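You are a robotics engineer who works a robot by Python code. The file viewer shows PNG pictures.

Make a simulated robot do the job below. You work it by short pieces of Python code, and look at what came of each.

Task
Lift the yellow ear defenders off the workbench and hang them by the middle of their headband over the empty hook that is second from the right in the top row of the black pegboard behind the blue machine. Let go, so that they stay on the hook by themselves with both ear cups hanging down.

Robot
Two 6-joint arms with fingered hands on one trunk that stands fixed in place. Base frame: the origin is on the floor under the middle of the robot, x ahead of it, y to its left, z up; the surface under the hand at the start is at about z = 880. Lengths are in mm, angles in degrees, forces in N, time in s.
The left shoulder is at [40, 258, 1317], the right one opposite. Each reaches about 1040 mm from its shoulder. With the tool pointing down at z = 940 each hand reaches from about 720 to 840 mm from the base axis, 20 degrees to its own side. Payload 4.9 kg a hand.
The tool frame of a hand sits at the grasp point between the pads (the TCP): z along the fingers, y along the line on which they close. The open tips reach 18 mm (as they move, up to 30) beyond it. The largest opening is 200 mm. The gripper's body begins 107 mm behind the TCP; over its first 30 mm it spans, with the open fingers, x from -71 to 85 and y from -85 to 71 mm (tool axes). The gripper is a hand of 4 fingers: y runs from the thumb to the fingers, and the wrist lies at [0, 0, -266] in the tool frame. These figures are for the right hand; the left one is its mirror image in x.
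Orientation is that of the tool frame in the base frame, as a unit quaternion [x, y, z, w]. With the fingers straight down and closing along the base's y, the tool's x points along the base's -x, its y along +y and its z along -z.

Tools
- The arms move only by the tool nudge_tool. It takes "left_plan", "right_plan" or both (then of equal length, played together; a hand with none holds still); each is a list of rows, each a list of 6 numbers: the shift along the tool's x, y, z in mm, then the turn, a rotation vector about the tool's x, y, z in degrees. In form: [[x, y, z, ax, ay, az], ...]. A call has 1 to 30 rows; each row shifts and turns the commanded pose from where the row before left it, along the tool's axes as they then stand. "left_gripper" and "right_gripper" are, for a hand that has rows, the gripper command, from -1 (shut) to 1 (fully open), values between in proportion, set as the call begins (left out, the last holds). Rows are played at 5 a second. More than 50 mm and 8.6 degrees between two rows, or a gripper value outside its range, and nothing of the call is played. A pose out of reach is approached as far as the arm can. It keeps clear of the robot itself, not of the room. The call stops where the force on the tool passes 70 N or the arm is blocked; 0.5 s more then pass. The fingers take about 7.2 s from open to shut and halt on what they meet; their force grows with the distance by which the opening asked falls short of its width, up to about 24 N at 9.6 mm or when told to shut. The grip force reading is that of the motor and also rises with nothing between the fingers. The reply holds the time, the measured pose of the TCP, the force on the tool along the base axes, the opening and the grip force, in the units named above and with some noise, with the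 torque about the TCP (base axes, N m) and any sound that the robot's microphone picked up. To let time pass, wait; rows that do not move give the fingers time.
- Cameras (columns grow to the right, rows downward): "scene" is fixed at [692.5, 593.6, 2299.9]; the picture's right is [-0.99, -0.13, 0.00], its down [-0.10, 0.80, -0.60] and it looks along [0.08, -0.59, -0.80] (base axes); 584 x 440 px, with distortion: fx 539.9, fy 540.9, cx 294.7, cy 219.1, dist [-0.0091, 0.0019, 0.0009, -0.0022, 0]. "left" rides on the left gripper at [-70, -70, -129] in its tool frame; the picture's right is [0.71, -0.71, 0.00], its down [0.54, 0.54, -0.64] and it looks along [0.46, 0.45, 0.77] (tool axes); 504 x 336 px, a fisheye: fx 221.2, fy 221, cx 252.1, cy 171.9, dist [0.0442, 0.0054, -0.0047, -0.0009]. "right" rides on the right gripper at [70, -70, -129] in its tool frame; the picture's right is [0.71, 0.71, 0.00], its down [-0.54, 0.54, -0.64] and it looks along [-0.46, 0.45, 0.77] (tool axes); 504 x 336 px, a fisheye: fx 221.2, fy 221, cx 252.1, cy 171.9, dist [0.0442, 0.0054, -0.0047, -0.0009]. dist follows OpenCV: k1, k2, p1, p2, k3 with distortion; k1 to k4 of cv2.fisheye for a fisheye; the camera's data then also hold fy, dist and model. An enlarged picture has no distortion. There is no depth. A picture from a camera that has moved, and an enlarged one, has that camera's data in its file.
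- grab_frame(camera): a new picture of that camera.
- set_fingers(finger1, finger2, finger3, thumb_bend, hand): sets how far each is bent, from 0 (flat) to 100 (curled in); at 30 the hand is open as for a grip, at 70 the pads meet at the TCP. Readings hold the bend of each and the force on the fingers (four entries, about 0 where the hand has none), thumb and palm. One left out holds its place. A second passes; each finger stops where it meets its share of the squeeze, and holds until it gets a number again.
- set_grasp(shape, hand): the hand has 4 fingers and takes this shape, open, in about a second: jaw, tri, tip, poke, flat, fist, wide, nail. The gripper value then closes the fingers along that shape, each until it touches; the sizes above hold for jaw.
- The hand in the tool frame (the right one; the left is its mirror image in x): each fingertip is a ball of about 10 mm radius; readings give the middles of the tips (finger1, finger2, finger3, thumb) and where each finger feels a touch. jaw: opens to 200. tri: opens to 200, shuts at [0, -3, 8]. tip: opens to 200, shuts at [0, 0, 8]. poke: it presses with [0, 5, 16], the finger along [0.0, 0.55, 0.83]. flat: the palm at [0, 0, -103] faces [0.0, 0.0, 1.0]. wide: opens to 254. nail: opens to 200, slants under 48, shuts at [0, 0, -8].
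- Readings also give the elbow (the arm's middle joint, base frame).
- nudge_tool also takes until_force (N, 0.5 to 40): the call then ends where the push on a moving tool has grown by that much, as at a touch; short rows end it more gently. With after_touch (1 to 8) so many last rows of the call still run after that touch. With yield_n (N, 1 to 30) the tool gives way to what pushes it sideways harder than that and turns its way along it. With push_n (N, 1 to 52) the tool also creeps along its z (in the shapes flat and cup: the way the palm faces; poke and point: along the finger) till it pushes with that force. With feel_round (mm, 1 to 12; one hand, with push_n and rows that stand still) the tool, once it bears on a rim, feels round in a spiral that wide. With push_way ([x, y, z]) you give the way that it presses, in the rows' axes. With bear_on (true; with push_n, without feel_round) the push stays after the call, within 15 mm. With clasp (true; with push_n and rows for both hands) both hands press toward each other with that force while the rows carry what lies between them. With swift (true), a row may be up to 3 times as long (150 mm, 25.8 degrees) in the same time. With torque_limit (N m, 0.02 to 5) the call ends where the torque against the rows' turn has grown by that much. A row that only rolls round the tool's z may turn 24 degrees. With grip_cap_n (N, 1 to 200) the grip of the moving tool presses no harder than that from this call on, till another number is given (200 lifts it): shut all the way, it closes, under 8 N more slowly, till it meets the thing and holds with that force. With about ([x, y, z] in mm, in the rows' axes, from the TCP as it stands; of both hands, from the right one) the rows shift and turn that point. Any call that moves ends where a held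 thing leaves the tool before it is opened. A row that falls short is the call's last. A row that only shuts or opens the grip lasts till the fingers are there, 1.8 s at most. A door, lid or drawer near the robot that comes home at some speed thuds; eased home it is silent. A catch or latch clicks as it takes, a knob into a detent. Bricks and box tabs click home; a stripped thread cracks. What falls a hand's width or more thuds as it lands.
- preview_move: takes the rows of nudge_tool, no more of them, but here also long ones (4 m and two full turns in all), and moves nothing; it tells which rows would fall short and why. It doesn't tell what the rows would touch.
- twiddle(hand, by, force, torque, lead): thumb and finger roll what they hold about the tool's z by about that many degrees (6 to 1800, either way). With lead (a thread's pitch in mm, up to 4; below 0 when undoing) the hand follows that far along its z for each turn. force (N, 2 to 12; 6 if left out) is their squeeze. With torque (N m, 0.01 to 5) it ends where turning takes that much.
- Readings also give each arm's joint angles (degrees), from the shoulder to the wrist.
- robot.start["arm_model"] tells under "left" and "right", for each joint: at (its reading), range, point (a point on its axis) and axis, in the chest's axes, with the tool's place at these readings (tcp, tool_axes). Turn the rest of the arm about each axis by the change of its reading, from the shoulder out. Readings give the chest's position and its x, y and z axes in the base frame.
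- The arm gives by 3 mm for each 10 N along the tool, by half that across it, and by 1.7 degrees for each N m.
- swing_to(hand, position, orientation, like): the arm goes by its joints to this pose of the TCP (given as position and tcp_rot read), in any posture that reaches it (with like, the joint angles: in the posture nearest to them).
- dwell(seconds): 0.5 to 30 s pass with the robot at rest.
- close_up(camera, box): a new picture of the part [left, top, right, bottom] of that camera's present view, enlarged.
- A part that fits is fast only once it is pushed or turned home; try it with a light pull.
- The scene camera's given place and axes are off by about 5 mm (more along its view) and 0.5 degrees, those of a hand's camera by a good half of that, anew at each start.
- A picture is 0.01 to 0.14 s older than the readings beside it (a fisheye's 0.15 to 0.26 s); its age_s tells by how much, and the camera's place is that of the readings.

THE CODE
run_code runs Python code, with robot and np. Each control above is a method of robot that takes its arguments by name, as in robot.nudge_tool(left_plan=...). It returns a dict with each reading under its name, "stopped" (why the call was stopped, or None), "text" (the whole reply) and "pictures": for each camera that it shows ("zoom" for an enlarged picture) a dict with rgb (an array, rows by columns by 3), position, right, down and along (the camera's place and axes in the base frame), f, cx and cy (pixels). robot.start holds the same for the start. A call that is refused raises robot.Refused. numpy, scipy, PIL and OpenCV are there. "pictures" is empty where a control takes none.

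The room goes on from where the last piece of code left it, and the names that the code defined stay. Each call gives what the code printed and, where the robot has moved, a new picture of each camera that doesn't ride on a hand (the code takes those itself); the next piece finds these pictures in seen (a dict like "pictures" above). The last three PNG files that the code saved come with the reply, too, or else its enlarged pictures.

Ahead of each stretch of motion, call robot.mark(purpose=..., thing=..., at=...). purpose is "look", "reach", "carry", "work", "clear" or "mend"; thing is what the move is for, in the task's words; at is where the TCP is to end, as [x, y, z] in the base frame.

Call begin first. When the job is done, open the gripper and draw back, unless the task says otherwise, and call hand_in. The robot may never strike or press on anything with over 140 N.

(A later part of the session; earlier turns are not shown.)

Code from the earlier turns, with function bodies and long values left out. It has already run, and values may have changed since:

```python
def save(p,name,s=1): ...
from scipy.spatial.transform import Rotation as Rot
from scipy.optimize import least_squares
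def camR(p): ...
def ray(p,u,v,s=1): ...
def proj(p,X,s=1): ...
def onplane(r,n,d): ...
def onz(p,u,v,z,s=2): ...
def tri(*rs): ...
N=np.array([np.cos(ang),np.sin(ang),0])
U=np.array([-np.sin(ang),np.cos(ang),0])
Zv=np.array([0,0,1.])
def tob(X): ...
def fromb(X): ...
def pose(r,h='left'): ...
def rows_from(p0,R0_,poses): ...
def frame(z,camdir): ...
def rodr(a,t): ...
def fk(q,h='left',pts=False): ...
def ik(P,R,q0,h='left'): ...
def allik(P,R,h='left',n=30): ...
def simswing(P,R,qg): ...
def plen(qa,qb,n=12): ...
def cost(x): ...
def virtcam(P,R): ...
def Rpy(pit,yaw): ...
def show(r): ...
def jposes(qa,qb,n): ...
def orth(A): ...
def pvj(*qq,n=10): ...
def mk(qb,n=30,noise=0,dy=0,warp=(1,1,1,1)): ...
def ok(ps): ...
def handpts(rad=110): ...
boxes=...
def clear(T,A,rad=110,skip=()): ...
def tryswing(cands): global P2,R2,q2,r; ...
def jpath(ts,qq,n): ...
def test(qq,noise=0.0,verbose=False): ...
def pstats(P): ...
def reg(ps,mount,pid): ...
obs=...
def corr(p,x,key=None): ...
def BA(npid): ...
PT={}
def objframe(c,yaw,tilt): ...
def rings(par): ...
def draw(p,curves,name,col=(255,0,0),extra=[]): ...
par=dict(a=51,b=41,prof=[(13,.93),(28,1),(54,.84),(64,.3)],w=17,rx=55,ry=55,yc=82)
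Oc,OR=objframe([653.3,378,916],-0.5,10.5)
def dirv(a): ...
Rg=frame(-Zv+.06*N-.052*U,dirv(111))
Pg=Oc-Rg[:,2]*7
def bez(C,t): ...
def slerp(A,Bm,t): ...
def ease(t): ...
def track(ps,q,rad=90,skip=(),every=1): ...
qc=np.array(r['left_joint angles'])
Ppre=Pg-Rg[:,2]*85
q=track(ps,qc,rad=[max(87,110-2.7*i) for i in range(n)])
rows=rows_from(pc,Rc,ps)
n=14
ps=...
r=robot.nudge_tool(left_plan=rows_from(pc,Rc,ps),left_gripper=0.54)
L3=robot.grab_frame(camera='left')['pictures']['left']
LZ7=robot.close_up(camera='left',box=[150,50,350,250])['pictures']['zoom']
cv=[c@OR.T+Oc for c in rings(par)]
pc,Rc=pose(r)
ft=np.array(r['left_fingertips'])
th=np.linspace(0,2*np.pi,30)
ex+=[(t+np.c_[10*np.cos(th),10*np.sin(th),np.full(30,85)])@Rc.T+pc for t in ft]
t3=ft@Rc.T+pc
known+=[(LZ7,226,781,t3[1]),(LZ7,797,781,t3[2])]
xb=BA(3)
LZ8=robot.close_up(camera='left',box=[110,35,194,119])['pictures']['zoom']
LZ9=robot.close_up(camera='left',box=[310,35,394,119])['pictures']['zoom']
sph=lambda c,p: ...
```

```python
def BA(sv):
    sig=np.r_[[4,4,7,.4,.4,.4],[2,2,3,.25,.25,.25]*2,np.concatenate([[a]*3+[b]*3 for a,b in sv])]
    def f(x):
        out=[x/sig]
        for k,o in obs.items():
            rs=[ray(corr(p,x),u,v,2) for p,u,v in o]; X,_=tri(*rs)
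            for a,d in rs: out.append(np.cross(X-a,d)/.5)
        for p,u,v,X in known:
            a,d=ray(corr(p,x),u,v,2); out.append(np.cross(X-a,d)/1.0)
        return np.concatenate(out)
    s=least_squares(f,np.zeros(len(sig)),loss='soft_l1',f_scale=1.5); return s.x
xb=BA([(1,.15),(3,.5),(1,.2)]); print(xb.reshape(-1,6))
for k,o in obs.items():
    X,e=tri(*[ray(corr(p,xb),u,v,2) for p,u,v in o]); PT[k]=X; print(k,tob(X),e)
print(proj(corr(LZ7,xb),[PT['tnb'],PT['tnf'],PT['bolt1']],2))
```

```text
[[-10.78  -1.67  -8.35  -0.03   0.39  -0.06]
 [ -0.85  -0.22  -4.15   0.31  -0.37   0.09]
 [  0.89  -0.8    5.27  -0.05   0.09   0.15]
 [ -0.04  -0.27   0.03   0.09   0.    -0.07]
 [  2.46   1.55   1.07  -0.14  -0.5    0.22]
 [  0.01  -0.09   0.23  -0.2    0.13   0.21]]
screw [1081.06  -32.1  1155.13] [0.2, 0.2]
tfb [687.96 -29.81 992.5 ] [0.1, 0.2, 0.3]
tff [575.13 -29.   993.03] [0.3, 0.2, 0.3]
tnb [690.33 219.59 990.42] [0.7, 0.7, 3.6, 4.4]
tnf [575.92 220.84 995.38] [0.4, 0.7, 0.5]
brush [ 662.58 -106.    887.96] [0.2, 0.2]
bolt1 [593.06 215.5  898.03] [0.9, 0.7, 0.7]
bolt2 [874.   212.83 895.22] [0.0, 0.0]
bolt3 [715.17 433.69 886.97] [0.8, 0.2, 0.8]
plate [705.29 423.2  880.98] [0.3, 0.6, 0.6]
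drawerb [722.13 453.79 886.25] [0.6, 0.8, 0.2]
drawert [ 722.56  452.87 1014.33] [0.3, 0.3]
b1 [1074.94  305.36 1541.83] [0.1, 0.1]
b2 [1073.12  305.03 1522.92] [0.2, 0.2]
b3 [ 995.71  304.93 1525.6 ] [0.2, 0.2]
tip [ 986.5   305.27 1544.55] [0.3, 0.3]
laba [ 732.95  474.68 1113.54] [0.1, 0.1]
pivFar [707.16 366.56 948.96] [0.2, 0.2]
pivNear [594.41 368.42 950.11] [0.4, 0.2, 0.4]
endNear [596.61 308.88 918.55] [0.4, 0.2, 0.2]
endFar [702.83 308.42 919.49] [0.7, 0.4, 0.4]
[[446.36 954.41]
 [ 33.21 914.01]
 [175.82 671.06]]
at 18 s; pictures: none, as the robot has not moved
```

```python
obs['tnb']=obs['tnb'][:3]
xb=BA([(1,.15),(3,.5),(1,.2)]); print(xb.reshape(-1,6))
for k,o in obs.items():
    X,e=tri(*[ray(corr(p,xb),u,v,2) for p,u,v in o]); PT[k]=X
for k in ('b2','b3','tip','plate','pivFar','pivNear','endFar','endNear'): print(k,tob(PT[k]))
pm=tob((PT['pivFar']+PT['pivNear'])/2)
Oc,OR=objframe(pm+[0.2,9.8,-32],-0.8,10.5); print(tob(Oc))
Rg=frame(-Zv+.05*N-.075*U,dirv(110.5)); Pg=Oc.copy()
draw(corr(LZ7,xb),[c@OR.T+Oc for c in rings(par)],'z1.png')
assert np.linalg.norm(tob(Oc)-[651,377.3,917.5])<4
n=9
Pm=Pg-Rg[:,2]*55
ps=[(bez([pc,Pm,Pg],ease(t)),slerp(Rc,Rg,ease(min(1,1.5*t)))) for t in np.linspace(0,1,n+1)[1:]]
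robot.mark(purpose='reach',thing='yellow ear defenders',at=[float(v) for v in Pg.round()])
r=robot.nudge_tool(left_plan=rows_from(pc,Rc,ps),until_force=6); show(r)
L4=robot.grab_frame(camera='left')['pictures']['left']; save(L4,'l.png',2)
Z11=robot.close_up(camera='scene',box=[240,330,380,436])['pictures']['zoom']; save(Z11,'z2.png',2)
```

```text
[[-11.06  -1.4   -8.13  -0.02   0.41  -0.07]
 [ -0.86   0.22  -3.06  -0.05  -0.16   0.12]
 [  0.86  -0.78   5.31  -0.06   0.09   0.11]
 [ -0.05  -0.28   0.02   0.09  -0.    -0.06]
 [  0.97   0.33  -0.74  -0.36  -0.14   0.14]
 [  0.15   0.05   0.47  -0.16   0.08   0.18]]
b2 [1073.09  305.05 1522.69]
b3 [ 995.68  304.95 1525.39]
tip [ 986.47  305.3  1544.34]
plate [705.04 423.1  881.27]
pivFar [706.93 366.75 949.6 ]
pivNear [594.35 368.25 950.  ]
endFar [702.52 308.69 920.39]
endNear [596.52 308.87 919.03]
[650.84 377.3  917.8 ]
stopped None
time_s: 21.7
left_position: [740.6, 121.1, 918.0]
left_tcp_rot: [0.922, -0.384, 0.027, 0.036]
left_force: [-0.8, 0.8, -0.9]
left_moment: [0.01, -0.03, 0.0]
left_opening: 151.0
left_grasp_force: 0.0
left_shape: jaw
left_bend: [39.0, 39.0, 39.0, 40.0]
left_finger forces: [0.0, 0.1, 0.1, 0.1, 0.0, 0.1]
left_fingertips: [[-86.1, 0.1, 7.2], [0.2, 87.1, 7.5], [86.0, 0.4, 8.5], [0.5, -86.9, 8.0]]
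left_joint angles: [50.8, -10.4, 0.0, 54.1, 45.1, -129.9, -80.8]
left_elbow: [344.6, 192.9, 1107.2]
left joints allow a turn about the tool's z of: [90.0, -250.0]
bench [649.33 376.2  918.  ]
at 22 s; pictures: scene, z1.png, l.png, z2.png
```

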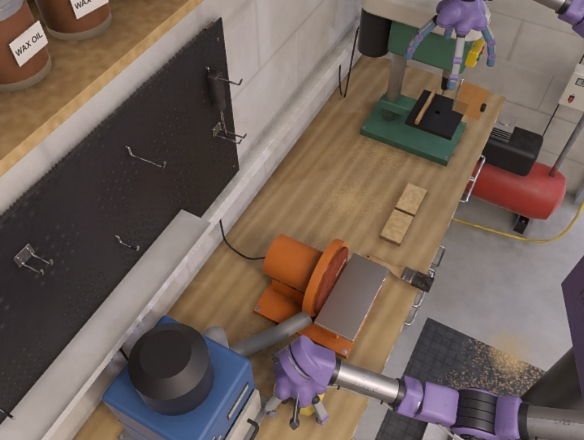

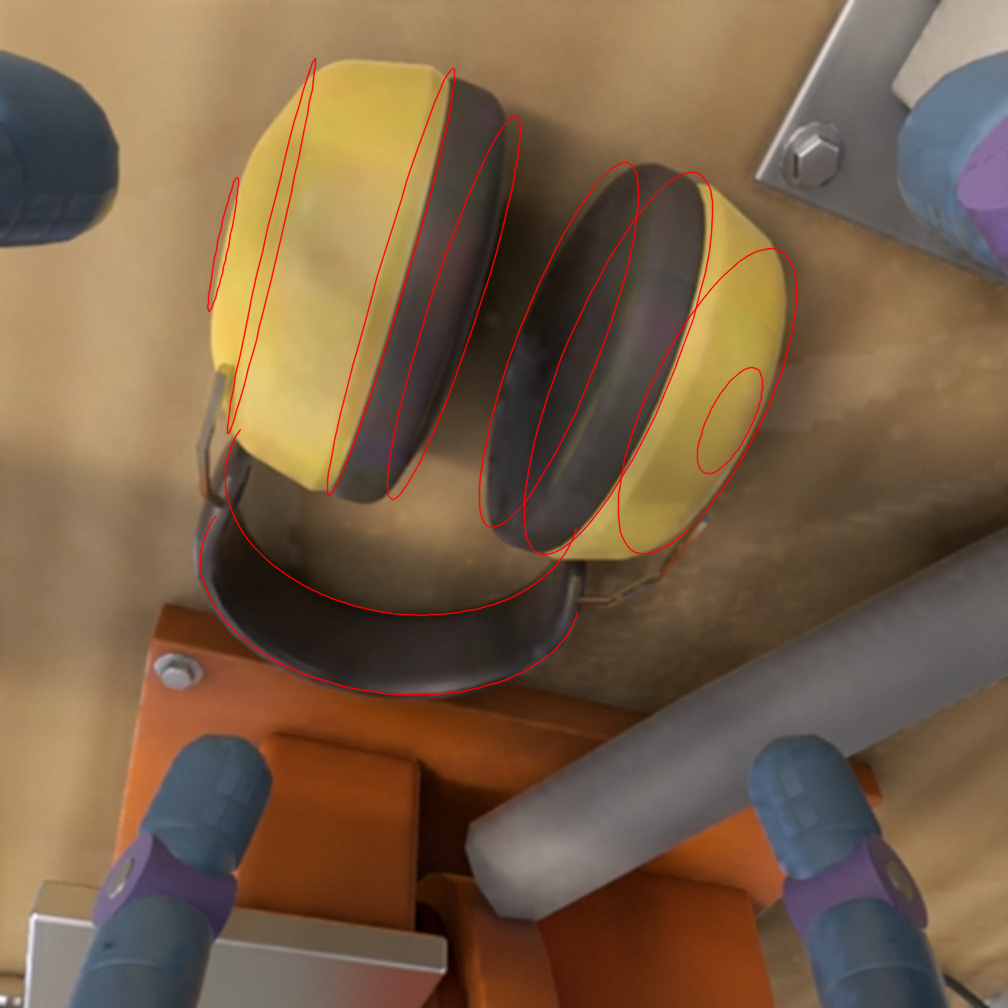

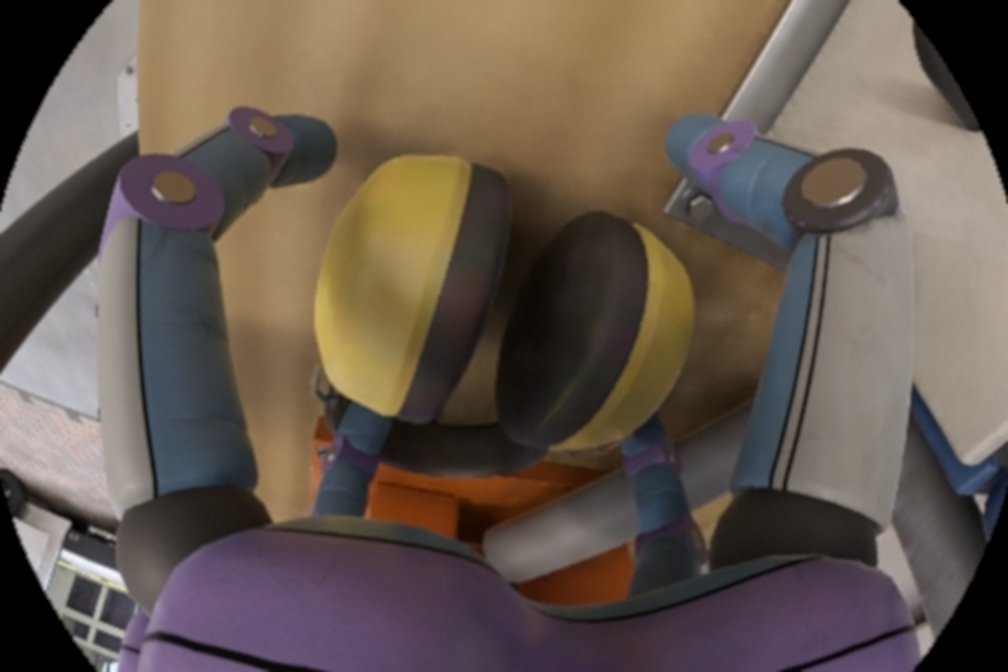

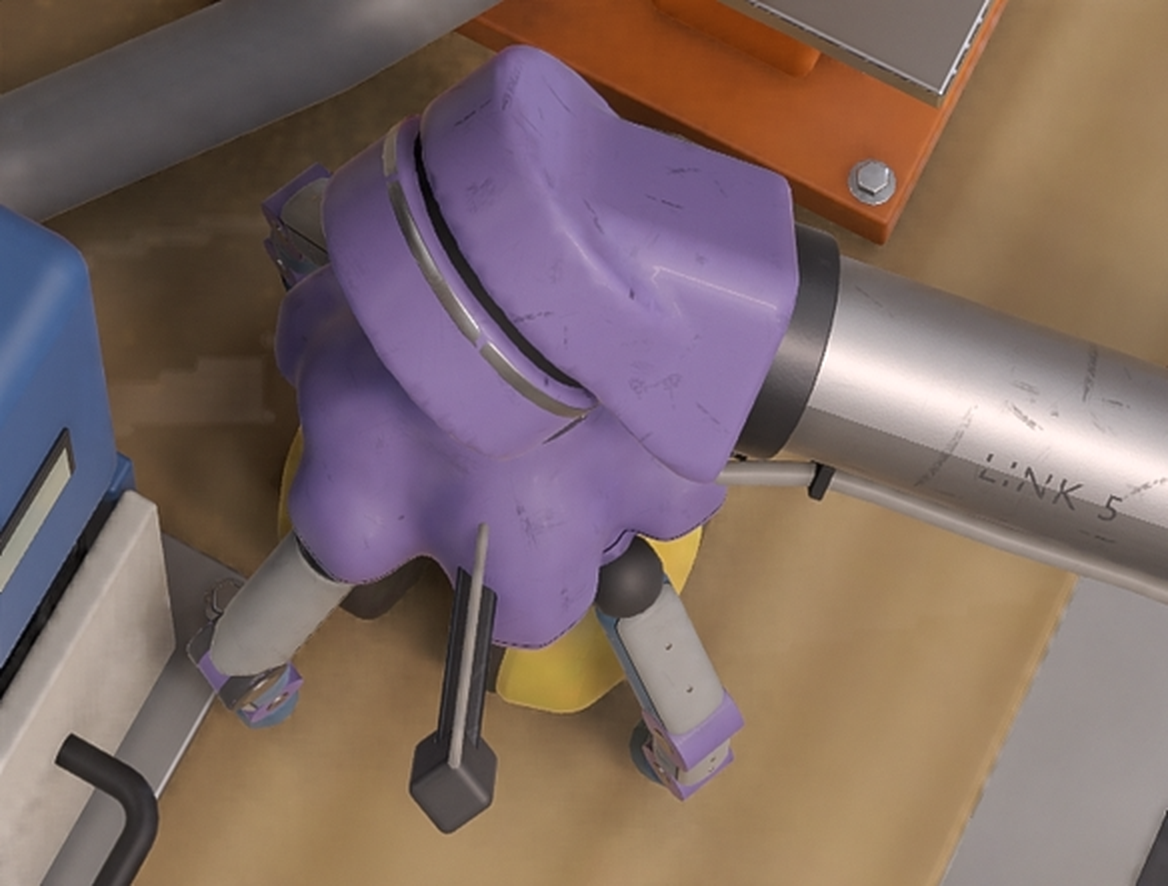

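```python
pc,Rc=pose(r)
d=Rc.T@(Pg-pc)*.8
r=robot.nudge_tool(left_plan=[[float(d[0]),float(d[1]),0,0,0,0]]+[[0]*6]*4,left_gripper=-1,grip_cap_n=18); show(r)
r5=r
L5=robot.grab_frame(camera='left')['pictures']['left']; save(L5,'l.png',2)
Z11=robot.close_up(camera='scene',box=[240,330,380,436])['pictures']['zoom']; save(Z11,'z2.png',2)
pc,Rc=pose(r); print((np.array(r['left_fingertips'])@Rc.T+pc-Oc)@OR)
```

```text
stopped None
time_s: 23.2
left_position: [742.4, 119.6, 919.3]
left_tcp_rot: [0.922, -0.384, 0.028, 0.036]
left_force: [0.3, -0.1, 0.5]
left_mean force: [0.1, -0.07, -0.02]
left_moment: [-0.04, -0.05, 0.0]
left_opening: 123.4
left_grasp_force: 0.0
left_shape: jaw
left_bend: [44.0, 47.0, 45.0, 46.0]
left_finger forces: [0.3, 0.0, 0.6, 0.0, 0.0, 0.0]
left_fingertips: [[-74.8, 0.1, 9.4], [1.0, 67.7, 7.8], [72.6, 0.4, 8.0], [-0.1, -70.7, 8.0]]
left_touch: [-, -, [63.9, 0.7, 7.1], -]
left_joint angles: [51.2, -10.3, 0.0, 53.4, 44.9, -129.3, -81.1]
left_elbow: [345.3, 192.2, 1111.2]
left joints allow a turn about the tool's z of: [90.0, -250.0]
bench [651.54 375.44 919.3 ]
[[ 67.17 -24.16 -18.5 ]
 [ 25.14  64.22   8.7 ]
 [-67.37  31.28   5.1 ]
 [-29.49 -59.46 -20.83]]
at 24 s; pictures: scene, l.png, z2.png
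```

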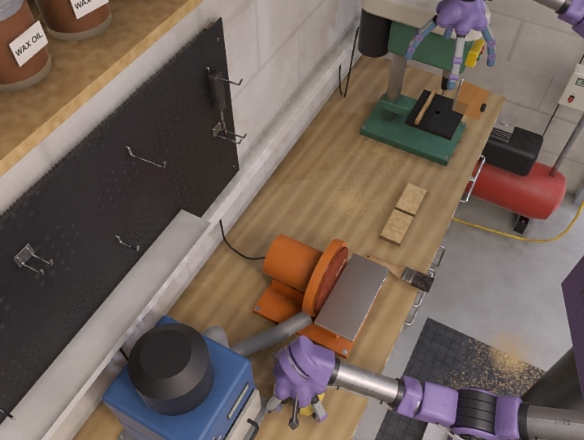

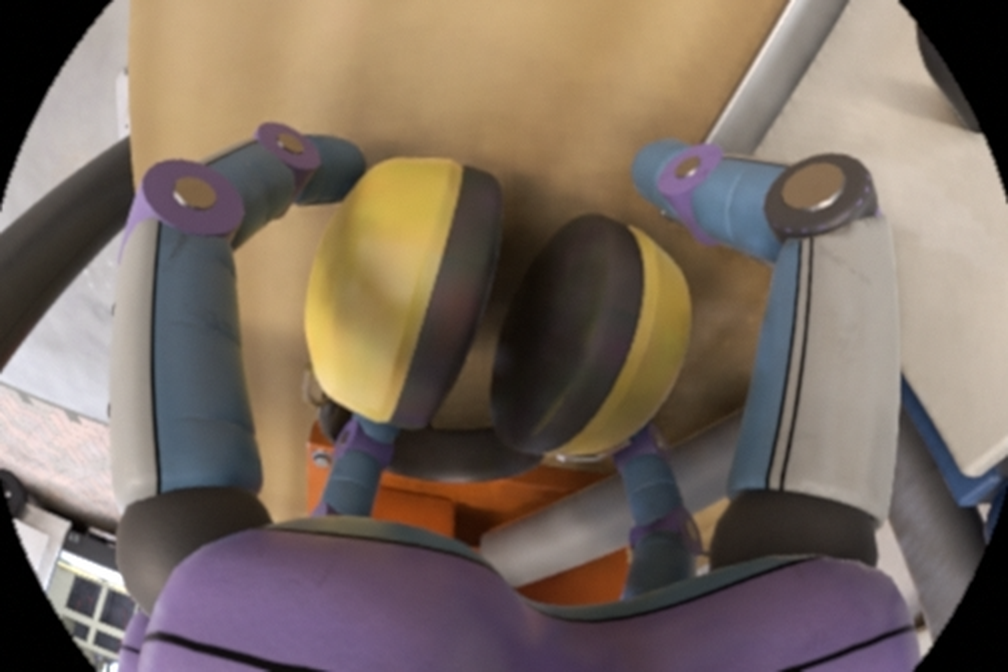

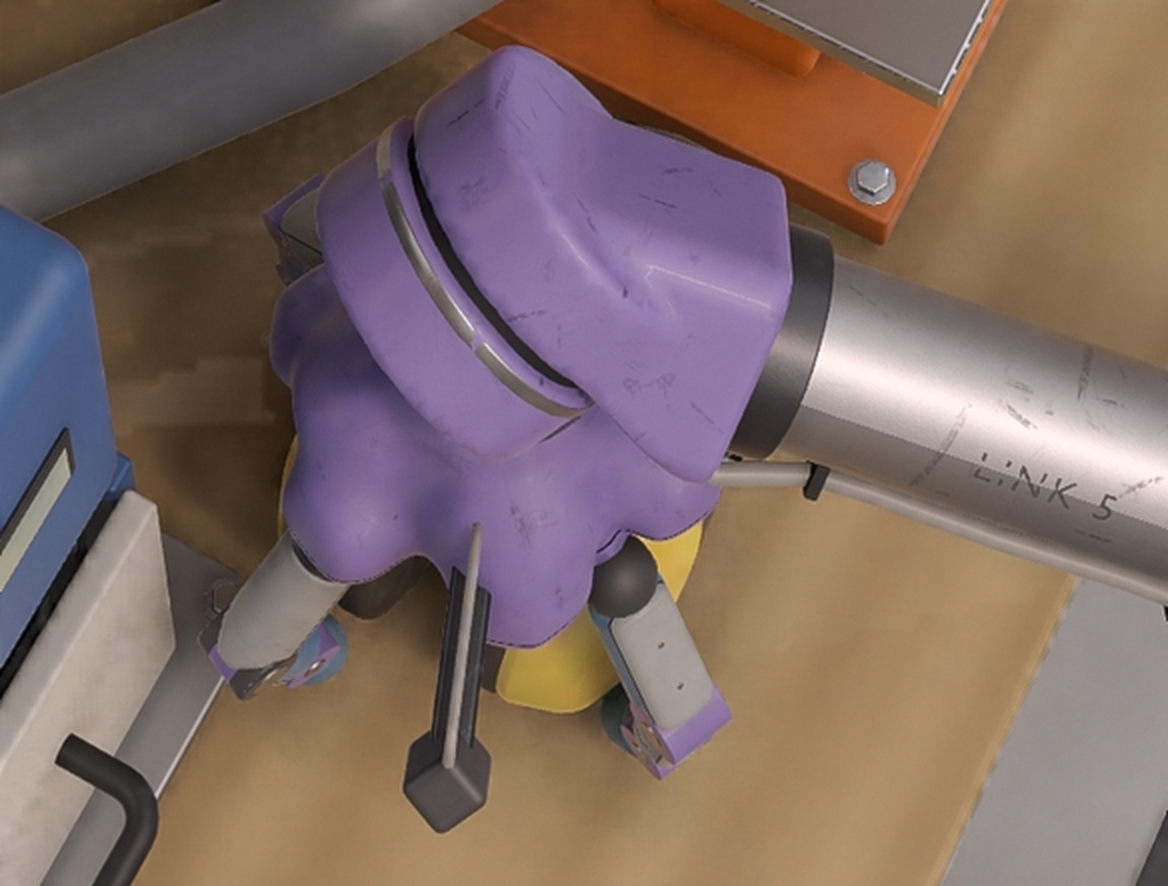

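```python
r=robot.dwell(seconds=1.0); show(r)
r5=r
L5=robot.grab_frame(camera='left')['pictures']['left']; save(L5,'l.png',2)
pc,Rc=pose(r); print((np.array(r['left_fingertips'])@Rc.T+pc-Oc)@OR)
```

```text
stopped None
time_s: 24.9
left_position: [742.3, 119.6, 918.8]
left_tcp_rot: [0.922, -0.384, 0.028, 0.037]
left_force: [-0.2, -0.5, -0.3]
left_mean force: [0.12, -0.08, -0.1]
left_moment: [-0.06, 0.07, 0.04]
left_opening: 106.7
left_grasp_force: 18.3
left_shape: jaw
left_bend: [45.0, 50.0, 46.0, 50.0]
left_finger forces: [14.9, 15.4, 15.4, 0.0, 14.0, 0.0]
left_fingertips: [[-71.0, -0.9, 8.4], [0.1, 60.5, 8.3], [70.0, 0.5, 7.4], [0.3, -59.1, 8.1]]
left_touch: [[-64.8, -2.1, 5.7], [-2.1, 53.7, 7.6], [64.0, -0.1, 6.7], [2.3, -53.4, 2.5]]
left_joint angles: [51.2, -10.2, 0.0, 53.3, 45.1, -129.3, -81.1]
left_elbow: [347.1, 192.5, 1110.7]
bench [651.45 375.4  918.8 ]
[[ 63.44 -23.71 -17.71]
 [ 23.14  57.71   6.19]
 [-64.82  30.36   4.88]
 [-25.11 -48.78 -19.01]]
at 25 s; pictures: scene, l.png
```

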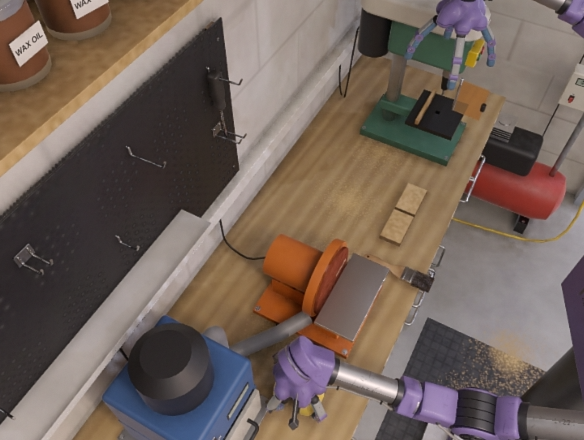

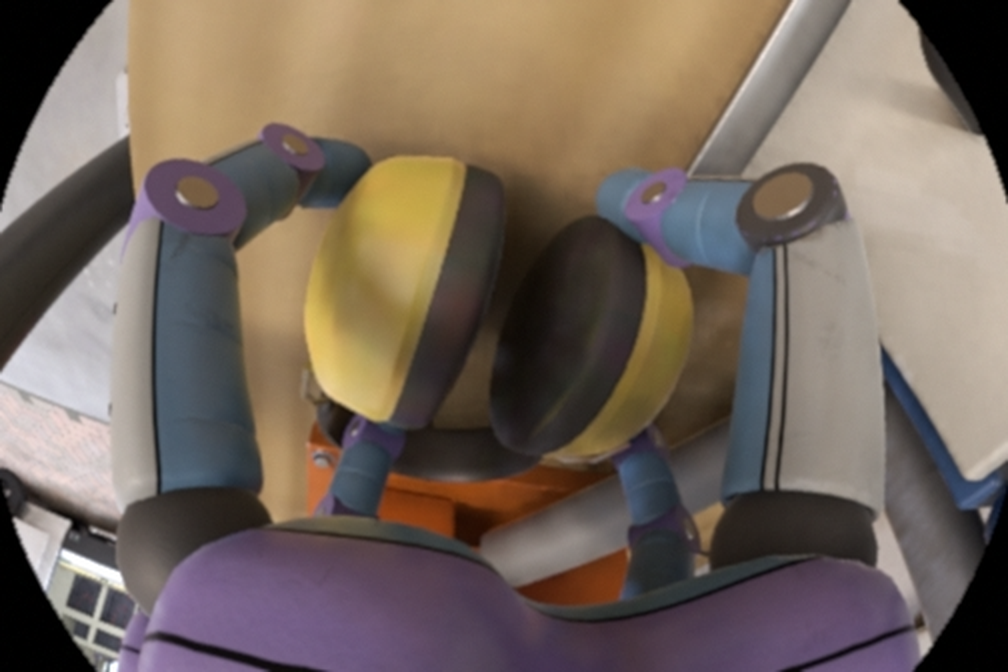

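```python
qc=np.array(r['left_joint angles'])
To=Rc.T@(Oc-pc); Ro=Rc.T@OR; print(To,Ro)
def hangpose(nc,zc,beta,u=305,yaw=0):
    # band's inner top, at mid width, at (nc,u,zc)
    h=dirv(yaw); b=np.radians(beta); Y=Zv*np.cos(b)+h*np.sin(b); X=np.cross(Zv,-h); O=np.array([X,Y,np.cross(X,Y)]).T
    R=O@Ro.T; c=fromb([nc,u,zc])-O@[0,135.5,0]; return c-R@To,R
SH=np.array([40,258,1317.])
for beta in (14,16,18):
    for nc,zc in [(1010,1563),(1017,1533)]:
        P,R=hangpose(nc,zc,beta); q,e=ik(P,R,[84,-17,0,26,15,-24,-49]); print(beta,nc,zc,tob(P),np.linalg.norm(P-SH).round(1),np.linalg.norm(P-266*R[:,2]-SH).round(1),tob(R[:,2]),q.round(0),round(e,1))
Ph,Rh=hangpose(935,1563,17)
OP=np.vstack(rings(dict(par,rx=59,ry=59)))[::3]@Ro.T+To
def oclear(T,A):
    X=tob(OP@A.T+T); out={}
    for k,(a,b) in boxes.items():
        if k in('ear','bench'): continue
        out[k]=np.linalg.norm(np.maximum(0,np.maximum(np.array(a)-X,X-np.array(b))),axis=1).min()
    k=min(out,key=out.get); return round(out[k]),k,round(X[:,2].min())
n=30
C=[pc,fromb([625,405,1130]),fromb([600,305,1420]),Ph]
tt=np.linspace(0,1,400); PP=np.array([bez(C,t) for t in tt]); sl=np.r_[0,np.cumsum(np.linalg.norm(np.diff(PP,axis=0),axis=1))]
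ps=[]
for t in np.linspace(0,1,n+1)[1:]:
    s=ease(t)*sl[-1]; ps.append((bez(C,np.interp(s,sl,tt)),slerp(Rc,Rh,ease((t-.14)/.86))))
q=qc
for i,(p,A) in enumerate(ps):
    q,e=ik(p,A,q); print(i,tob(p).round(0),q.round(0),round(e,1),clear(p,A,72,('ear','bench')),oclear(p,A))
rows=rows_from(pc,Rc,ps); print(np.linalg.norm(np.array(rows)[:,:3],axis=1).max(),np.linalg.norm(np.array(rows)[:,3:],axis=1).max())
print(robot.preview_move(left_plan=rows)['text'])
for beta in (15,16,17,18): print(beta,robot.preview_move(left_plan=rows_from(pc,Rc,ps[1::2]+[hangpose(1010,1563,beta),hangpose(1017,1533,beta)]))['text'].split('\n')[0])
```

```text
[-1.41 -1.52  0.82] [[-0.91  0.38  0.15]
 [ 0.4   0.89  0.21]
 [-0.05  0.26 -0.97]]
14 1010 1563 [ 976.33  305.64 1433.47] 1038.3 774.1 [1.   0.05 0.01] [ 94. -18.   0.  10.   2. -14. -18.] 0.5
14 1017 1533 [ 983.33  305.64 1403.47] 1042.4 777.2 [1.   0.05 0.01] [ 91. -18.   0.  10.   0. -11. -18.] 3.7
16 1010 1563 [ 971.83  305.64 1434.73] 1034.0 771.3 [ 1.    0.05 -0.02] [ 90. -18.   0.  19.   4. -22. -17.] 0.0
16 1017 1533 [ 978.83  305.64 1404.73] 1038.0 774.0 [ 1.    0.05 -0.02] [ 92. -18.   0.  10.   2. -15. -18.] 0.4
18 1010 1563 [ 967.38  305.64 1436.14] 1029.8 769.0 [ 1.    0.05 -0.06] [ 89. -18.   0.  22.   6. -28. -16.] 0.0
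18 1017 1533 [ 974.38  305.64 1406.14] 1033.7 771.3 [ 1.    0.05 -0.06] [ 88. -18.   0.  18.   4. -23. -17.] 0.0
0 [651. 376. 921.] [  51.  -10.    0.   54.   45. -130.  -81.] 0.0 (28, 'blue') (11, 'table', 877)
1 [650. 377. 927.] [  51.  -10.    0.   54.   46. -131.  -80.] 0.0 (28, 'blue') (12, 'table', 884)
2 [649. 378. 937.] [  52.  -10.    0.   55.   48. -133.  -78.] 0.0 (29, 'blue') (13, 'table', 894)
3 [648. 379. 951.] [  52.  -10.    0.   57.   50. -137.  -76.] 0.0 (30, 'blue') (15, 'table', 907)
4 [646. 380. 968.] [  52.  -10.    0.   58.   53. -140.  -73.] 0.0 (31, 'blue') (16, 'table', 925)
5 [644. 381. 988.] [  53.  -10.    0.   61.   58. -145.  -69.] 0.0 (33, 'blue') (16, 'table', 945)
6 [ 641.  381. 1010.] [  53.   -9.    0.   64.   63. -149.  -63.] 0.0 (37, 'blue') (18, 'table', 967)
7 [ 639.  380. 1035.] [  53.   -9.    0.   67.   70. -155.  -56.] 0.0 (41, 'blue') (20, 'table', 991)
8 [ 638.  379. 1062.] [  54.   -8.    0.   70.   78. -160.  -48.] 0.0 (49, 'blue') (20, 'guard', 1018)
9 [ 637.  376. 1091.] [  54.   -7.    0.   73.   86. -164.  -40.] 0.4 (52, 'blue') (17, 'guard', 1046)
10 [ 637.  373. 1122.] [  55.   -6.    0.   76.   90. -164.  -35.] 3.8 (55, 'blue') (12, 'guard', 1075)
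11 [ 638.  369. 1153.] [  55.   -5.    0.   80.   94. -164.  -29.] 3.2 (57, 'blue') (25, 'guard', 1106)
12 [ 640.  364. 1185.] [  56.   -4.    0.   82.   97. -163.  -24.] 0.0 (58, 'blue') (50, 'blue', 1136)
13 [ 645.  358. 1217.] [  57.   -4.    0.   85.   94. -157.  -23.] 0.0 (60, 'blue') (59, 'blue', 1167)
14 [ 652.  352. 1249.] [  58.   -4.    0.   87.   91. -150.  -23.] 0.0 (70, 'blue') (81, 'blue', 1198)
15 [ 662.  345. 1280.] [  59.   -4.    0.   88.   86. -143.  -23.] 0.0 (86, 'blue') (100, 'motor', 1228)
16 [ 675.  338. 1310.] [  60.   -5.    0.   89.   80. -135.  -23.] 0.0 (103, 'motor') (97, 'motor', 1256)
17 [ 692.  331. 1337.] [  61.   -6.    0.   89.   74. -127.  -24.] 0.0 (98, 'motor') (95, 'motor', 1283)
18 [ 711.  325. 1361.] [  61.   -8.    0.   89.   67. -119.  -24.] 0.0 (94, 'motor') (92, 'motor', 1307)
19 [ 733.  319. 1382.] [  62.  -10.    0.   87.   59. -110.  -25.] 0.0 (93, 'motor') (94, 'motor', 1327)
20 [ 757.  315. 1398.] [  62.  -12.    0.   85.   52. -102.  -26.] 0.0 (96, 'motor') (101, 'motor', 1343)
21 [ 781.  312. 1410.] [ 63. -14.   0.  83.  45. -93. -26.] 0.0 (103, 'motor') (108, 'motor', 1355)
22 [ 804.  309. 1419.] [ 63. -16.   0.  80.  38. -84. -26.] 0.0 (109, 'motor') (115, 'motor', 1364)
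23 [ 826.  308. 1426.] [ 64. -17.   0.  77.  32. -76. -25.] 0.0 (114, 'motor') (119, 'motor', 1371)
24 [ 845.  307. 1430.] [ 65. -18.   0.  73.  26. -69. -24.] 0.0 (119, 'motor') (122, 'motor', 1376)
25 [ 862.  306. 1432.] [ 65. -19.   0.  70.  21. -62. -22.] 0.0 (123, 'motor') (124, 'motor', 1379)
26 [ 876.  306. 1434.] [ 66. -20.   0.  66.  17. -57. -20.] 0.0 (125, 'motor') (126, 'motor', 1381)
27 [ 886.  306. 1435.] [ 67. -20.   0.  64.  13. -53. -18.] 0.0 (126, 'motor') (126, 'motor', 1383)
28 [ 892.  306. 1435.] [ 68. -21.   0.  62.  11. -50. -17.] 0.0 (127, 'motor') (127, 'motor', 1383)
29 [ 895.  306. 1435.] [ 68. -21.   0.  61.  10. -49. -17.] 0.0 (127, 'motor') (127, 'motor', 1384)
33.42591711373453 6.781857047482164
left hand would fall short: row 12 (row 12: joint 5 at its end (1 is at the shoulder); short by 33.0 mm and 5.0 degrees; another posture of the arm reaches the last pose)
left fingertips at the last pose, as now bent (base frame): [[933.0, -96.0, 1405.0], [949.0, -58.0, 1490.0], [975.0, 26.0, 1463.0], [959.0, -12.0, 1382.0]]
15 left hand would fall short: row 17 (row 17: the arm is stretched; short by 31.0 mm and 0.0 degrees; no clear posture reaches the last pose from here)
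16 left hand would fall short: row 17 (row 17: the arm is stretched; short by 11.0 mm and 0.0 degrees; no clear posture reaches the last pose from here)
17 every row is in reach
18 every row is in reach
at 25 s; pictures: scene
```

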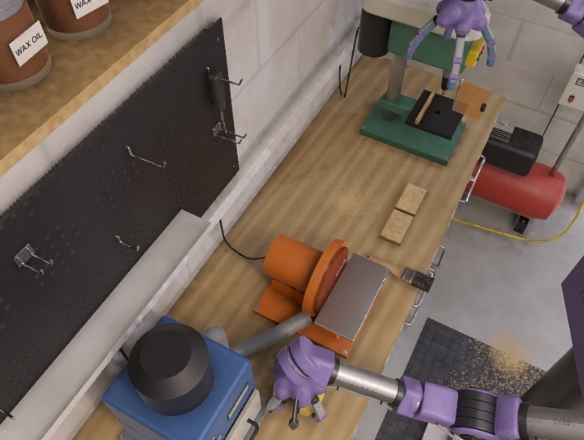

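```python
Ph,Rh=hangpose(945,1564,18)
sw=np.cross(Rc[:,2],Rh[:,2]); sw=sw/np.linalg.norm(sw)*np.arccos(Rc[:,2]@Rh[:,2])
tw=Rot.from_matrix((Rot.from_rotvec(sw).as_matrix()@Rc).T@Rh).as_rotvec(); print(np.degrees(tw))
C=[pc,fromb([622,420,1130]),fromb([600,310,1420]),Ph]
PP=np.array([bez(C,t) for t in tt]); sl=np.r_[0,np.cumsum(np.linalg.norm(np.diff(PP,axis=0),axis=1))]
def trap(t,a=.25,b=.3):
    t=np.clip(t,0,1); x=np.linspace(0,1,501); v=np.minimum(1,np.minimum(x/a,(1-x)/b)); c=np.cumsum(v); return float(np.interp(t,x,c/c[-1]))
ps=[]
for t in np.linspace(0,1,n+1)[1:]:
    s=ease(t)*sl[-1]
    A=Rot.from_rotvec(sw*trap((t-.1)/.9,.15,.5)).as_matrix()@Rc@Rot.from_rotvec(tw*trap((t-.15)/.85,.3,.3)).as_matrix()
    ps.append((bez(C,np.interp(s,sl,tt)),A))
q=qc
for i,(p,A) in enumerate(ps):
    q,e=ik(p,A,q); print(i,tob(p).round(0),q.round(0),round(e,1),clear(p,A,72,('ear','bench')),oclear(p,A))
rows=rows_from(pc,Rc,ps); print(np.linalg.norm(np.array(rows)[:,:3],axis=1).max(),np.linalg.norm(np.array(rows)[:,3:],axis=1).max())
print(robot.preview_move(left_plan=rows)['text'])
```

```text
[  0.     0.   -89.48]
0 [651. 376. 921.] [  51.  -10.    0.   54.   45. -130.  -81.] 0.0 (28, 'blue') (12, 'table', 877)
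1 [650. 377. 927.] [  51.  -10.    0.   54.   46. -131.  -80.] 0.0 (28, 'blue') (13, 'table', 884)
2 [649. 379. 937.] [  52.  -10.    0.   55.   48. -133.  -78.] 0.0 (28, 'blue') (15, 'table', 894)
3 [647. 381. 951.] [  51.  -10.    0.   58.   50. -136.  -77.] 0.0 (30, 'blue') (17, 'table', 907)
4 [645. 383. 968.] [  51.  -10.    0.   62.   52. -139.  -75.] 0.0 (35, 'blue') (19, 'table', 924)
5 [643. 385. 988.] [  49.  -10.    0.   67.   54. -141.  -72.] 0.0 (38, 'blue') (20, 'table', 943)
6 [ 640.  386. 1011.] [  47.  -10.    0.   74.   56. -143.  -70.] 0.0 (42, 'blue') (22, 'table', 964)
7 [ 638.  386. 1036.] [  46.  -10.    0.   80.   57. -143.  -68.] 0.0 (46, 'blue') (26, 'guard', 988)
8 [ 637.  385. 1064.] [  45.  -10.    0.   86.   58. -143.  -65.] 0.0 (51, 'blue') (25, 'guard', 1013)
9 [ 636.  383. 1093.] [  44.  -10.    0.   90.   58. -143.  -62.] 0.0 (55, 'blue') (22, 'guard', 1040)
10 [ 636.  380. 1124.] [  44.  -11.    0.   95.   57. -142.  -58.] 0.0 (60, 'blue') (20, 'guard', 1068)
11 [ 637.  376. 1156.] [  44.  -12.    0.   98.   56. -140.  -54.] 0.0 (63, 'blue') (18, 'guard', 1098)
12 [ 640.  371. 1188.] [  45.  -13.    0.  101.   54. -138.  -51.] 0.0 (65, 'blue') (41, 'guard', 1129)
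13 [ 645.  365. 1221.] [  46.  -14.    0.  102.   52. -135.  -48.] 0.0 (72, 'blue') (68, 'blue', 1160)
14 [ 653.  358. 1253.] [  47.  -15.    0.  104.   48. -131.  -45.] 0.0 (85, 'blue') (89, 'blue', 1191)
15 [ 664.  351. 1284.] [  49.  -17.    0.  104.   44. -126.  -43.] 0.0 (101, 'motor') (95, 'motor', 1221)
16 [ 678.  343. 1314.] [  50.  -18.    0.  103.   39. -120.  -41.] 0.0 (101, 'motor') (92, 'motor', 1250)
17 [ 695.  336. 1341.] [  52.  -20.    0.  101.   35. -113.  -40.] 0.0 (94, 'motor') (88, 'motor', 1277)
18 [ 716.  329. 1364.] [  53.  -21.    0.   99.   31. -106.  -38.] 0.0 (87, 'motor') (90, 'motor', 1301)
19 [ 738.  323. 1384.] [ 55. -22.   0.  95.  27. -99. -36.] 0.0 (84, 'motor') (94, 'motor', 1322)
20 [ 763.  318. 1400.] [ 57. -22.   0.  91.  24. -91. -33.] 0.0 (88, 'motor') (101, 'motor', 1340)
21 [ 787.  314. 1412.] [ 59. -22.   0.  86.  21. -84. -30.] 0.0 (97, 'motor') (109, 'motor', 1354)
22 [ 811.  311. 1421.] [ 61. -22.   0.  82.  18. -77. -27.] 0.0 (105, 'motor') (115, 'motor', 1364)
23 [ 833.  309. 1427.] [ 62. -22.   0.  77.  16. -70. -24.] 0.0 (112, 'motor') (119, 'motor', 1371)
24 [ 853.  307. 1431.] [ 64. -21.   0.  72.  14. -65. -22.] 0.0 (117, 'motor') (123, 'motor', 1376)
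25 [ 870.  307. 1434.] [ 66. -21.   0.  68.  13. -59. -19.] 0.0 (122, 'motor') (125, 'motor', 1380)
26 [ 883.  306. 1436.] [ 67. -21.   0.  64.  12. -55. -18.] 0.0 (124, 'motor') (126, 'motor', 1383)
27 [ 894.  306. 1437.] [ 69. -21.   0.  61.  11. -52. -17.] 0.0 (126, 'motor') (127, 'motor', 1384)
28 [ 900.  306. 1437.] [ 70. -20.   0.  59.  10. -50. -16.] 0.0 (128, 'motor') (128, 'motor', 1385)
29 [ 902.  306. 1437.] [ 70. -20.   0.  58.  10. -49. -16.] 0.0 (128, 'motor') (128, 'motor', 1385)
33.86435169707269 6.8083327313261615
left hand would fall short: row 18, 19, 20, 21, 22, 23, 24, 25, 26, 27 (row 18: the arm would meet the robot's body; short by 17.0 mm and 3.0 degrees; another posture of the arm reaches the last pose)
left fingertips at the last pose, as now bent (base frame): [[939.0, -99.0, 1407.0], [957.0, -61.0, 1491.0], [982.0, 23.0, 1465.0], [966.0, -14.0, 1384.0]]
at 25 s; pictures: scene
```

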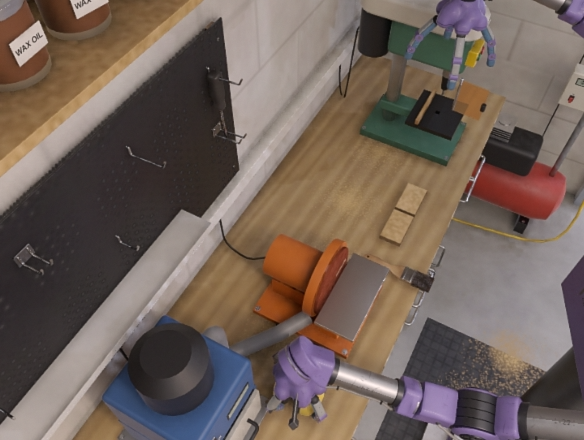

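```python
Ph,Rh=hangpose(950,1564,18)
C=[pc,fromb([618,420,1130]),fromb([600,330,1420]),Ph]
PP=np.array([bez(C,t) for t in tt]); sl=np.r_[0,np.cumsum(np.linalg.norm(np.diff(PP,axis=0),axis=1))]
ps=[]
for t in np.linspace(0,1,n+1)[1:]:
    s=ease(t)*sl[-1]; a=trap((t-.1)/.9,.15,.5)
    A=Rot.from_rotvec(sw*a).as_matrix()@Rc@Rot.from_rotvec(tw*trap((t-.15)/.85,.3,.3)).as_matrix()
    A=slerp(A,slerp(Rc,Rh,a),.6)
    ps.append((bez(C,np.interp(s,sl,tt)),A))
q=qc
for i,(p,A) in enumerate(ps):
    q,e=ik(p,A,q); print(i,tob(p).round(0),q.round(0),round(e,1),clear(p,A,72,('ear','bench')),oclear(p,A))
rows=rows_from(pc,Rc,ps); print(np.linalg.norm(np.array(rows)[:,:3],axis=1).max(),np.linalg.norm(np.array(rows)[:,3:],axis=1).max())
print(robot.preview_move(left_plan=rows)['text'])
```

```text
0 [651. 376. 921.] [  51.  -10.    0.   54.   45. -130.  -81.] 0.0 (28, 'blue') (12, 'table', 877)
1 [650. 377. 927.] [  51.  -10.    0.   54.   46. -131.  -80.] 0.0 (28, 'blue') (13, 'table', 884)
2 [649. 379. 937.] [  52.  -10.    0.   56.   48. -134.  -78.] 0.0 (29, 'blue') (15, 'table', 894)
3 [647. 381. 951.] [  51.  -10.    0.   58.   51. -137.  -76.] 0.0 (30, 'blue') (17, 'table', 908)
4 [644. 383. 968.] [  51.   -9.    0.   61.   54. -140.  -73.] 0.0 (34, 'blue') (19, 'table', 925)
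5 [642. 385. 988.] [  50.   -9.    0.   66.   59. -143.  -69.] 0.0 (40, 'blue') (21, 'table', 944)
6 [ 639.  387. 1011.] [  49.   -8.    0.   72.   63. -145.  -64.] 0.0 (46, 'blue') (25, 'table', 966)
7 [ 637.  388. 1037.] [  47.   -7.    0.   77.   68. -146.  -59.] 0.0 (52, 'blue') (27, 'guard', 990)
8 [ 635.  387. 1065.] [  47.   -6.    0.   82.   71. -146.  -54.] 0.0 (57, 'blue') (26, 'guard', 1016)
9 [ 634.  386. 1094.] [  46.   -5.    0.   87.   74. -145.  -49.] 0.0 (56, 'blue') (24, 'guard', 1044)
10 [ 634.  384. 1125.] [  46.   -4.    0.   91.   76. -144.  -44.] 0.0 (52, 'blue') (22, 'guard', 1073)
11 [ 635.  381. 1157.] [  46.   -4.    0.   94.   76. -141.  -40.] 0.0 (53, 'blue') (39, 'guard', 1103)
12 [ 639.  377. 1190.] [  47.   -4.    0.   97.   75. -138.  -37.] 0.0 (66, 'blue') (45, 'blue', 1134)
13 [ 645.  372. 1223.] [  48.   -4.    0.   99.   73. -134.  -34.] 0.0 (67, 'blue') (60, 'blue', 1166)
14 [ 653.  365. 1255.] [  49.   -5.    0.  101.   69. -130.  -31.] 0.0 (75, 'blue') (83, 'blue', 1197)
15 [ 665.  359. 1287.] [  50.   -7.    0.  101.   64. -125.  -30.] 0.0 (86, 'motor') (89, 'motor', 1229)
16 [ 679.  351. 1316.] [  51.   -9.    0.  101.   58. -119.  -29.] 0.0 (87, 'motor') (85, 'motor', 1258)
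17 [ 698.  344. 1343.] [  53.  -11.    0.   99.   52. -112.  -28.] 0.0 (89, 'motor') (81, 'motor', 1284)
18 [ 719.  337. 1366.] [  54.  -14.    0.   97.   45. -105.  -28.] 0.0 (83, 'motor') (80, 'motor', 1309)
19 [ 742.  331. 1386.] [ 56. -16.   0.  94.  39. -98. -28.] 0.0 (81, 'motor') (85, 'motor', 1329)
20 [ 767.  325. 1401.] [ 58. -17.   0.  90.  34. -90. -27.] 0.0 (87, 'motor') (93, 'motor', 1345)
21 [ 791.  320. 1413.] [ 59. -18.   0.  85.  29. -83. -26.] 0.0 (96, 'motor') (102, 'motor', 1357)
22 [ 815.  316. 1421.] [ 61. -19.   0.  81.  25. -76. -24.] 0.0 (105, 'motor') (110, 'motor', 1366)
23 [ 837.  313. 1427.] [ 63. -20.   0.  76.  21. -69. -23.] 0.0 (112, 'motor') (116, 'motor', 1373)
24 [ 857.  310. 1432.] [ 65. -20.   0.  71.  18. -63. -21.] 0.0 (117, 'motor') (120, 'motor', 1378)
25 [ 874.  309. 1434.] [ 67. -20.   0.  66.  15. -58. -19.] 0.0 (121, 'motor') (123, 'motor', 1381)
26 [ 888.  307. 1436.] [ 68. -20.   0.  62.  13. -54. -18.] 0.0 (124, 'motor') (125, 'motor', 1383)
27 [ 899.  306. 1437.] [ 70. -20.   0.  59.  11. -51. -17.] 0.0 (126, 'motor') (127, 'motor', 1384)
28 [ 905.  306. 1437.] [ 70. -20.   0.  57.  10. -49. -16.] 0.0 (128, 'motor') (128, 'motor', 1385)
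29 [ 907.  306. 1437.] [ 71. -20.   0.  56.  10. -48. -16.] 0.0 (128, 'motor') (128, 'motor', 1385)
34.109851193146724 6.578255662818591
every row is in reach
left fingertips at the last pose, as now bent (base frame): [[944.0, -101.0, 1406.0], [961.0, -63.0, 1491.0], [987.0, 21.0, 1465.0], [970.0, -16.0, 1384.0]]
at 25 s; pictures: scene
```

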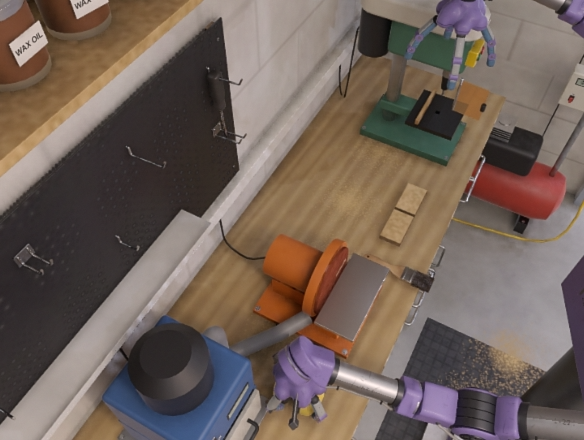

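```python
Pend,Rend=hangpose(1018,1533,18)
robot.mark(purpose='carry',thing='yellow ear defenders',at=[float(v) for v in Pend.round()])
r=robot.nudge_tool(left_plan=rows); show(r); r6=r
L6=robot.grab_frame(camera='left')['pictures']['left']
Z12=robot.close_up(camera='scene',box=[100,115,280,251])['pictures']['zoom']
pc,Rc=pose(r)
hookc=[np.array([PT[k] for k in ('b1','b2','b3','tip')])]
cvs=[(c@Ro.T+To)@Rc.T+pc for c in rings(par)]
draw(corr(L6,xb,('l',None)),cvs[-2:],'l.png',extra=hookc); draw(corr(Z12,xb,('s',None)),cvs,'z1.png',extra=hookc)
```

```text
stopped None
time_s: 31.2
left_position: [958.0, -36.1, 1438.0]
left_tcp_rot: [0.666, 0.296, 0.509, 0.458]
left_force: [-0.1, 0.2, -1.5]
left_moment: [0.02, 0.02, 0.02]
left_opening: 106.7
left_grasp_force: 17.5
left_shape: jaw
left_bend: [45.0, 50.0, 46.0, 50.0]
left_finger forces: [16.2, 17.1, 17.2, 0.0, 13.0, 0.1]
left_fingertips: [[-72.1, -0.1, 7.7], [0.1, 60.5, 8.3], [70.0, 0.5, 7.4], [0.8, -57.2, 6.5]]
left_touch: [[-64.4, -0.4, 6.2], [-2.3, 54.2, 8.3], [63.1, -0.5, 7.1], [2.4, -51.3, 3.6]]
left_joint angles: [71.3, -19.9, 0.0, 55.8, 10.7, -48.4, -16.1]
left_elbow: [382.7, 132.8, 1232.7]
left joints allow a turn about the tool's z of: [150.0, -180.0]
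bench [ 908.38  306.45 1438.  ]
at 31 s; pictures: scene, l.png, z1.png
```

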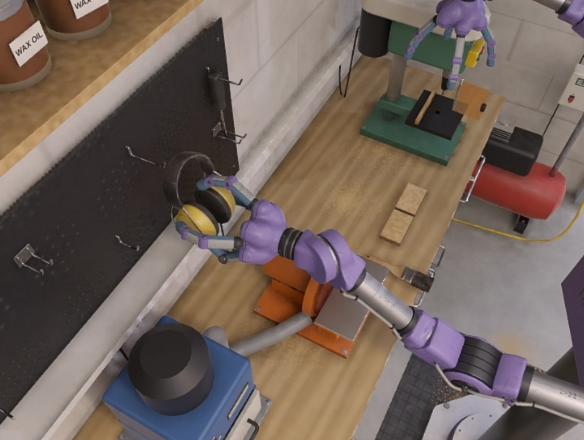

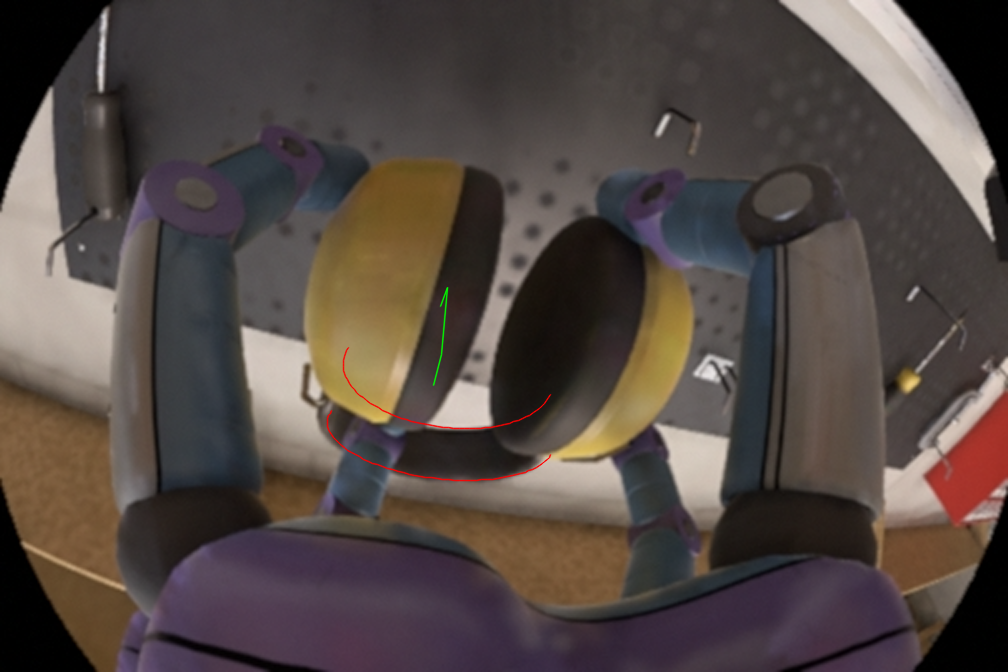

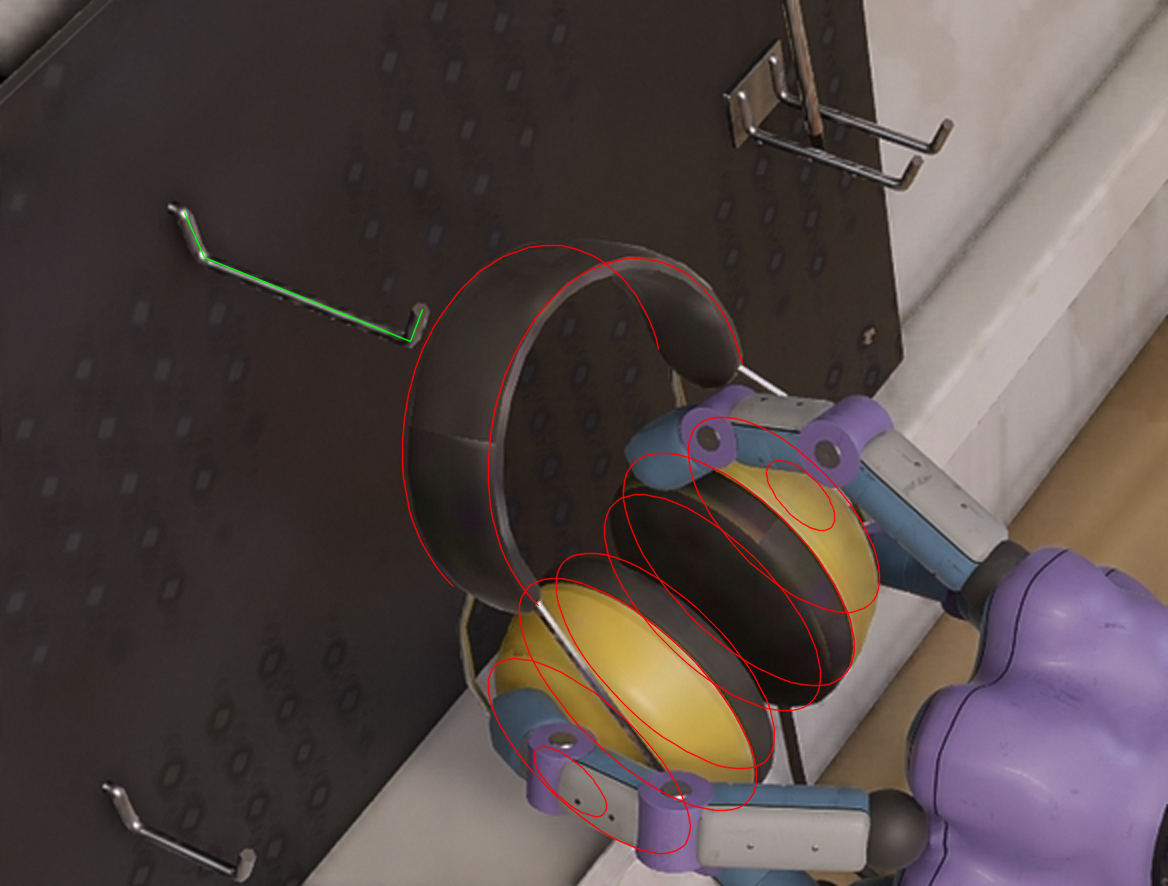

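```python
LZ10=robot.close_up(camera='left',box=[297,24,381,108])['pictures']['zoom']; save(LZ10,'z1.png',2)
LZ11=robot.close_up(camera='left',box=[10,85,80,155])['pictures']['zoom']; save(LZ11,'z2.png',2)
LZ12=robot.close_up(camera='left',box=[320,150,404,234])['pictures']['zoom']; save(LZ12,'z3.png',2)
```

```text
at 31 s; pictures: z1.png, z2.png, z3.png
```

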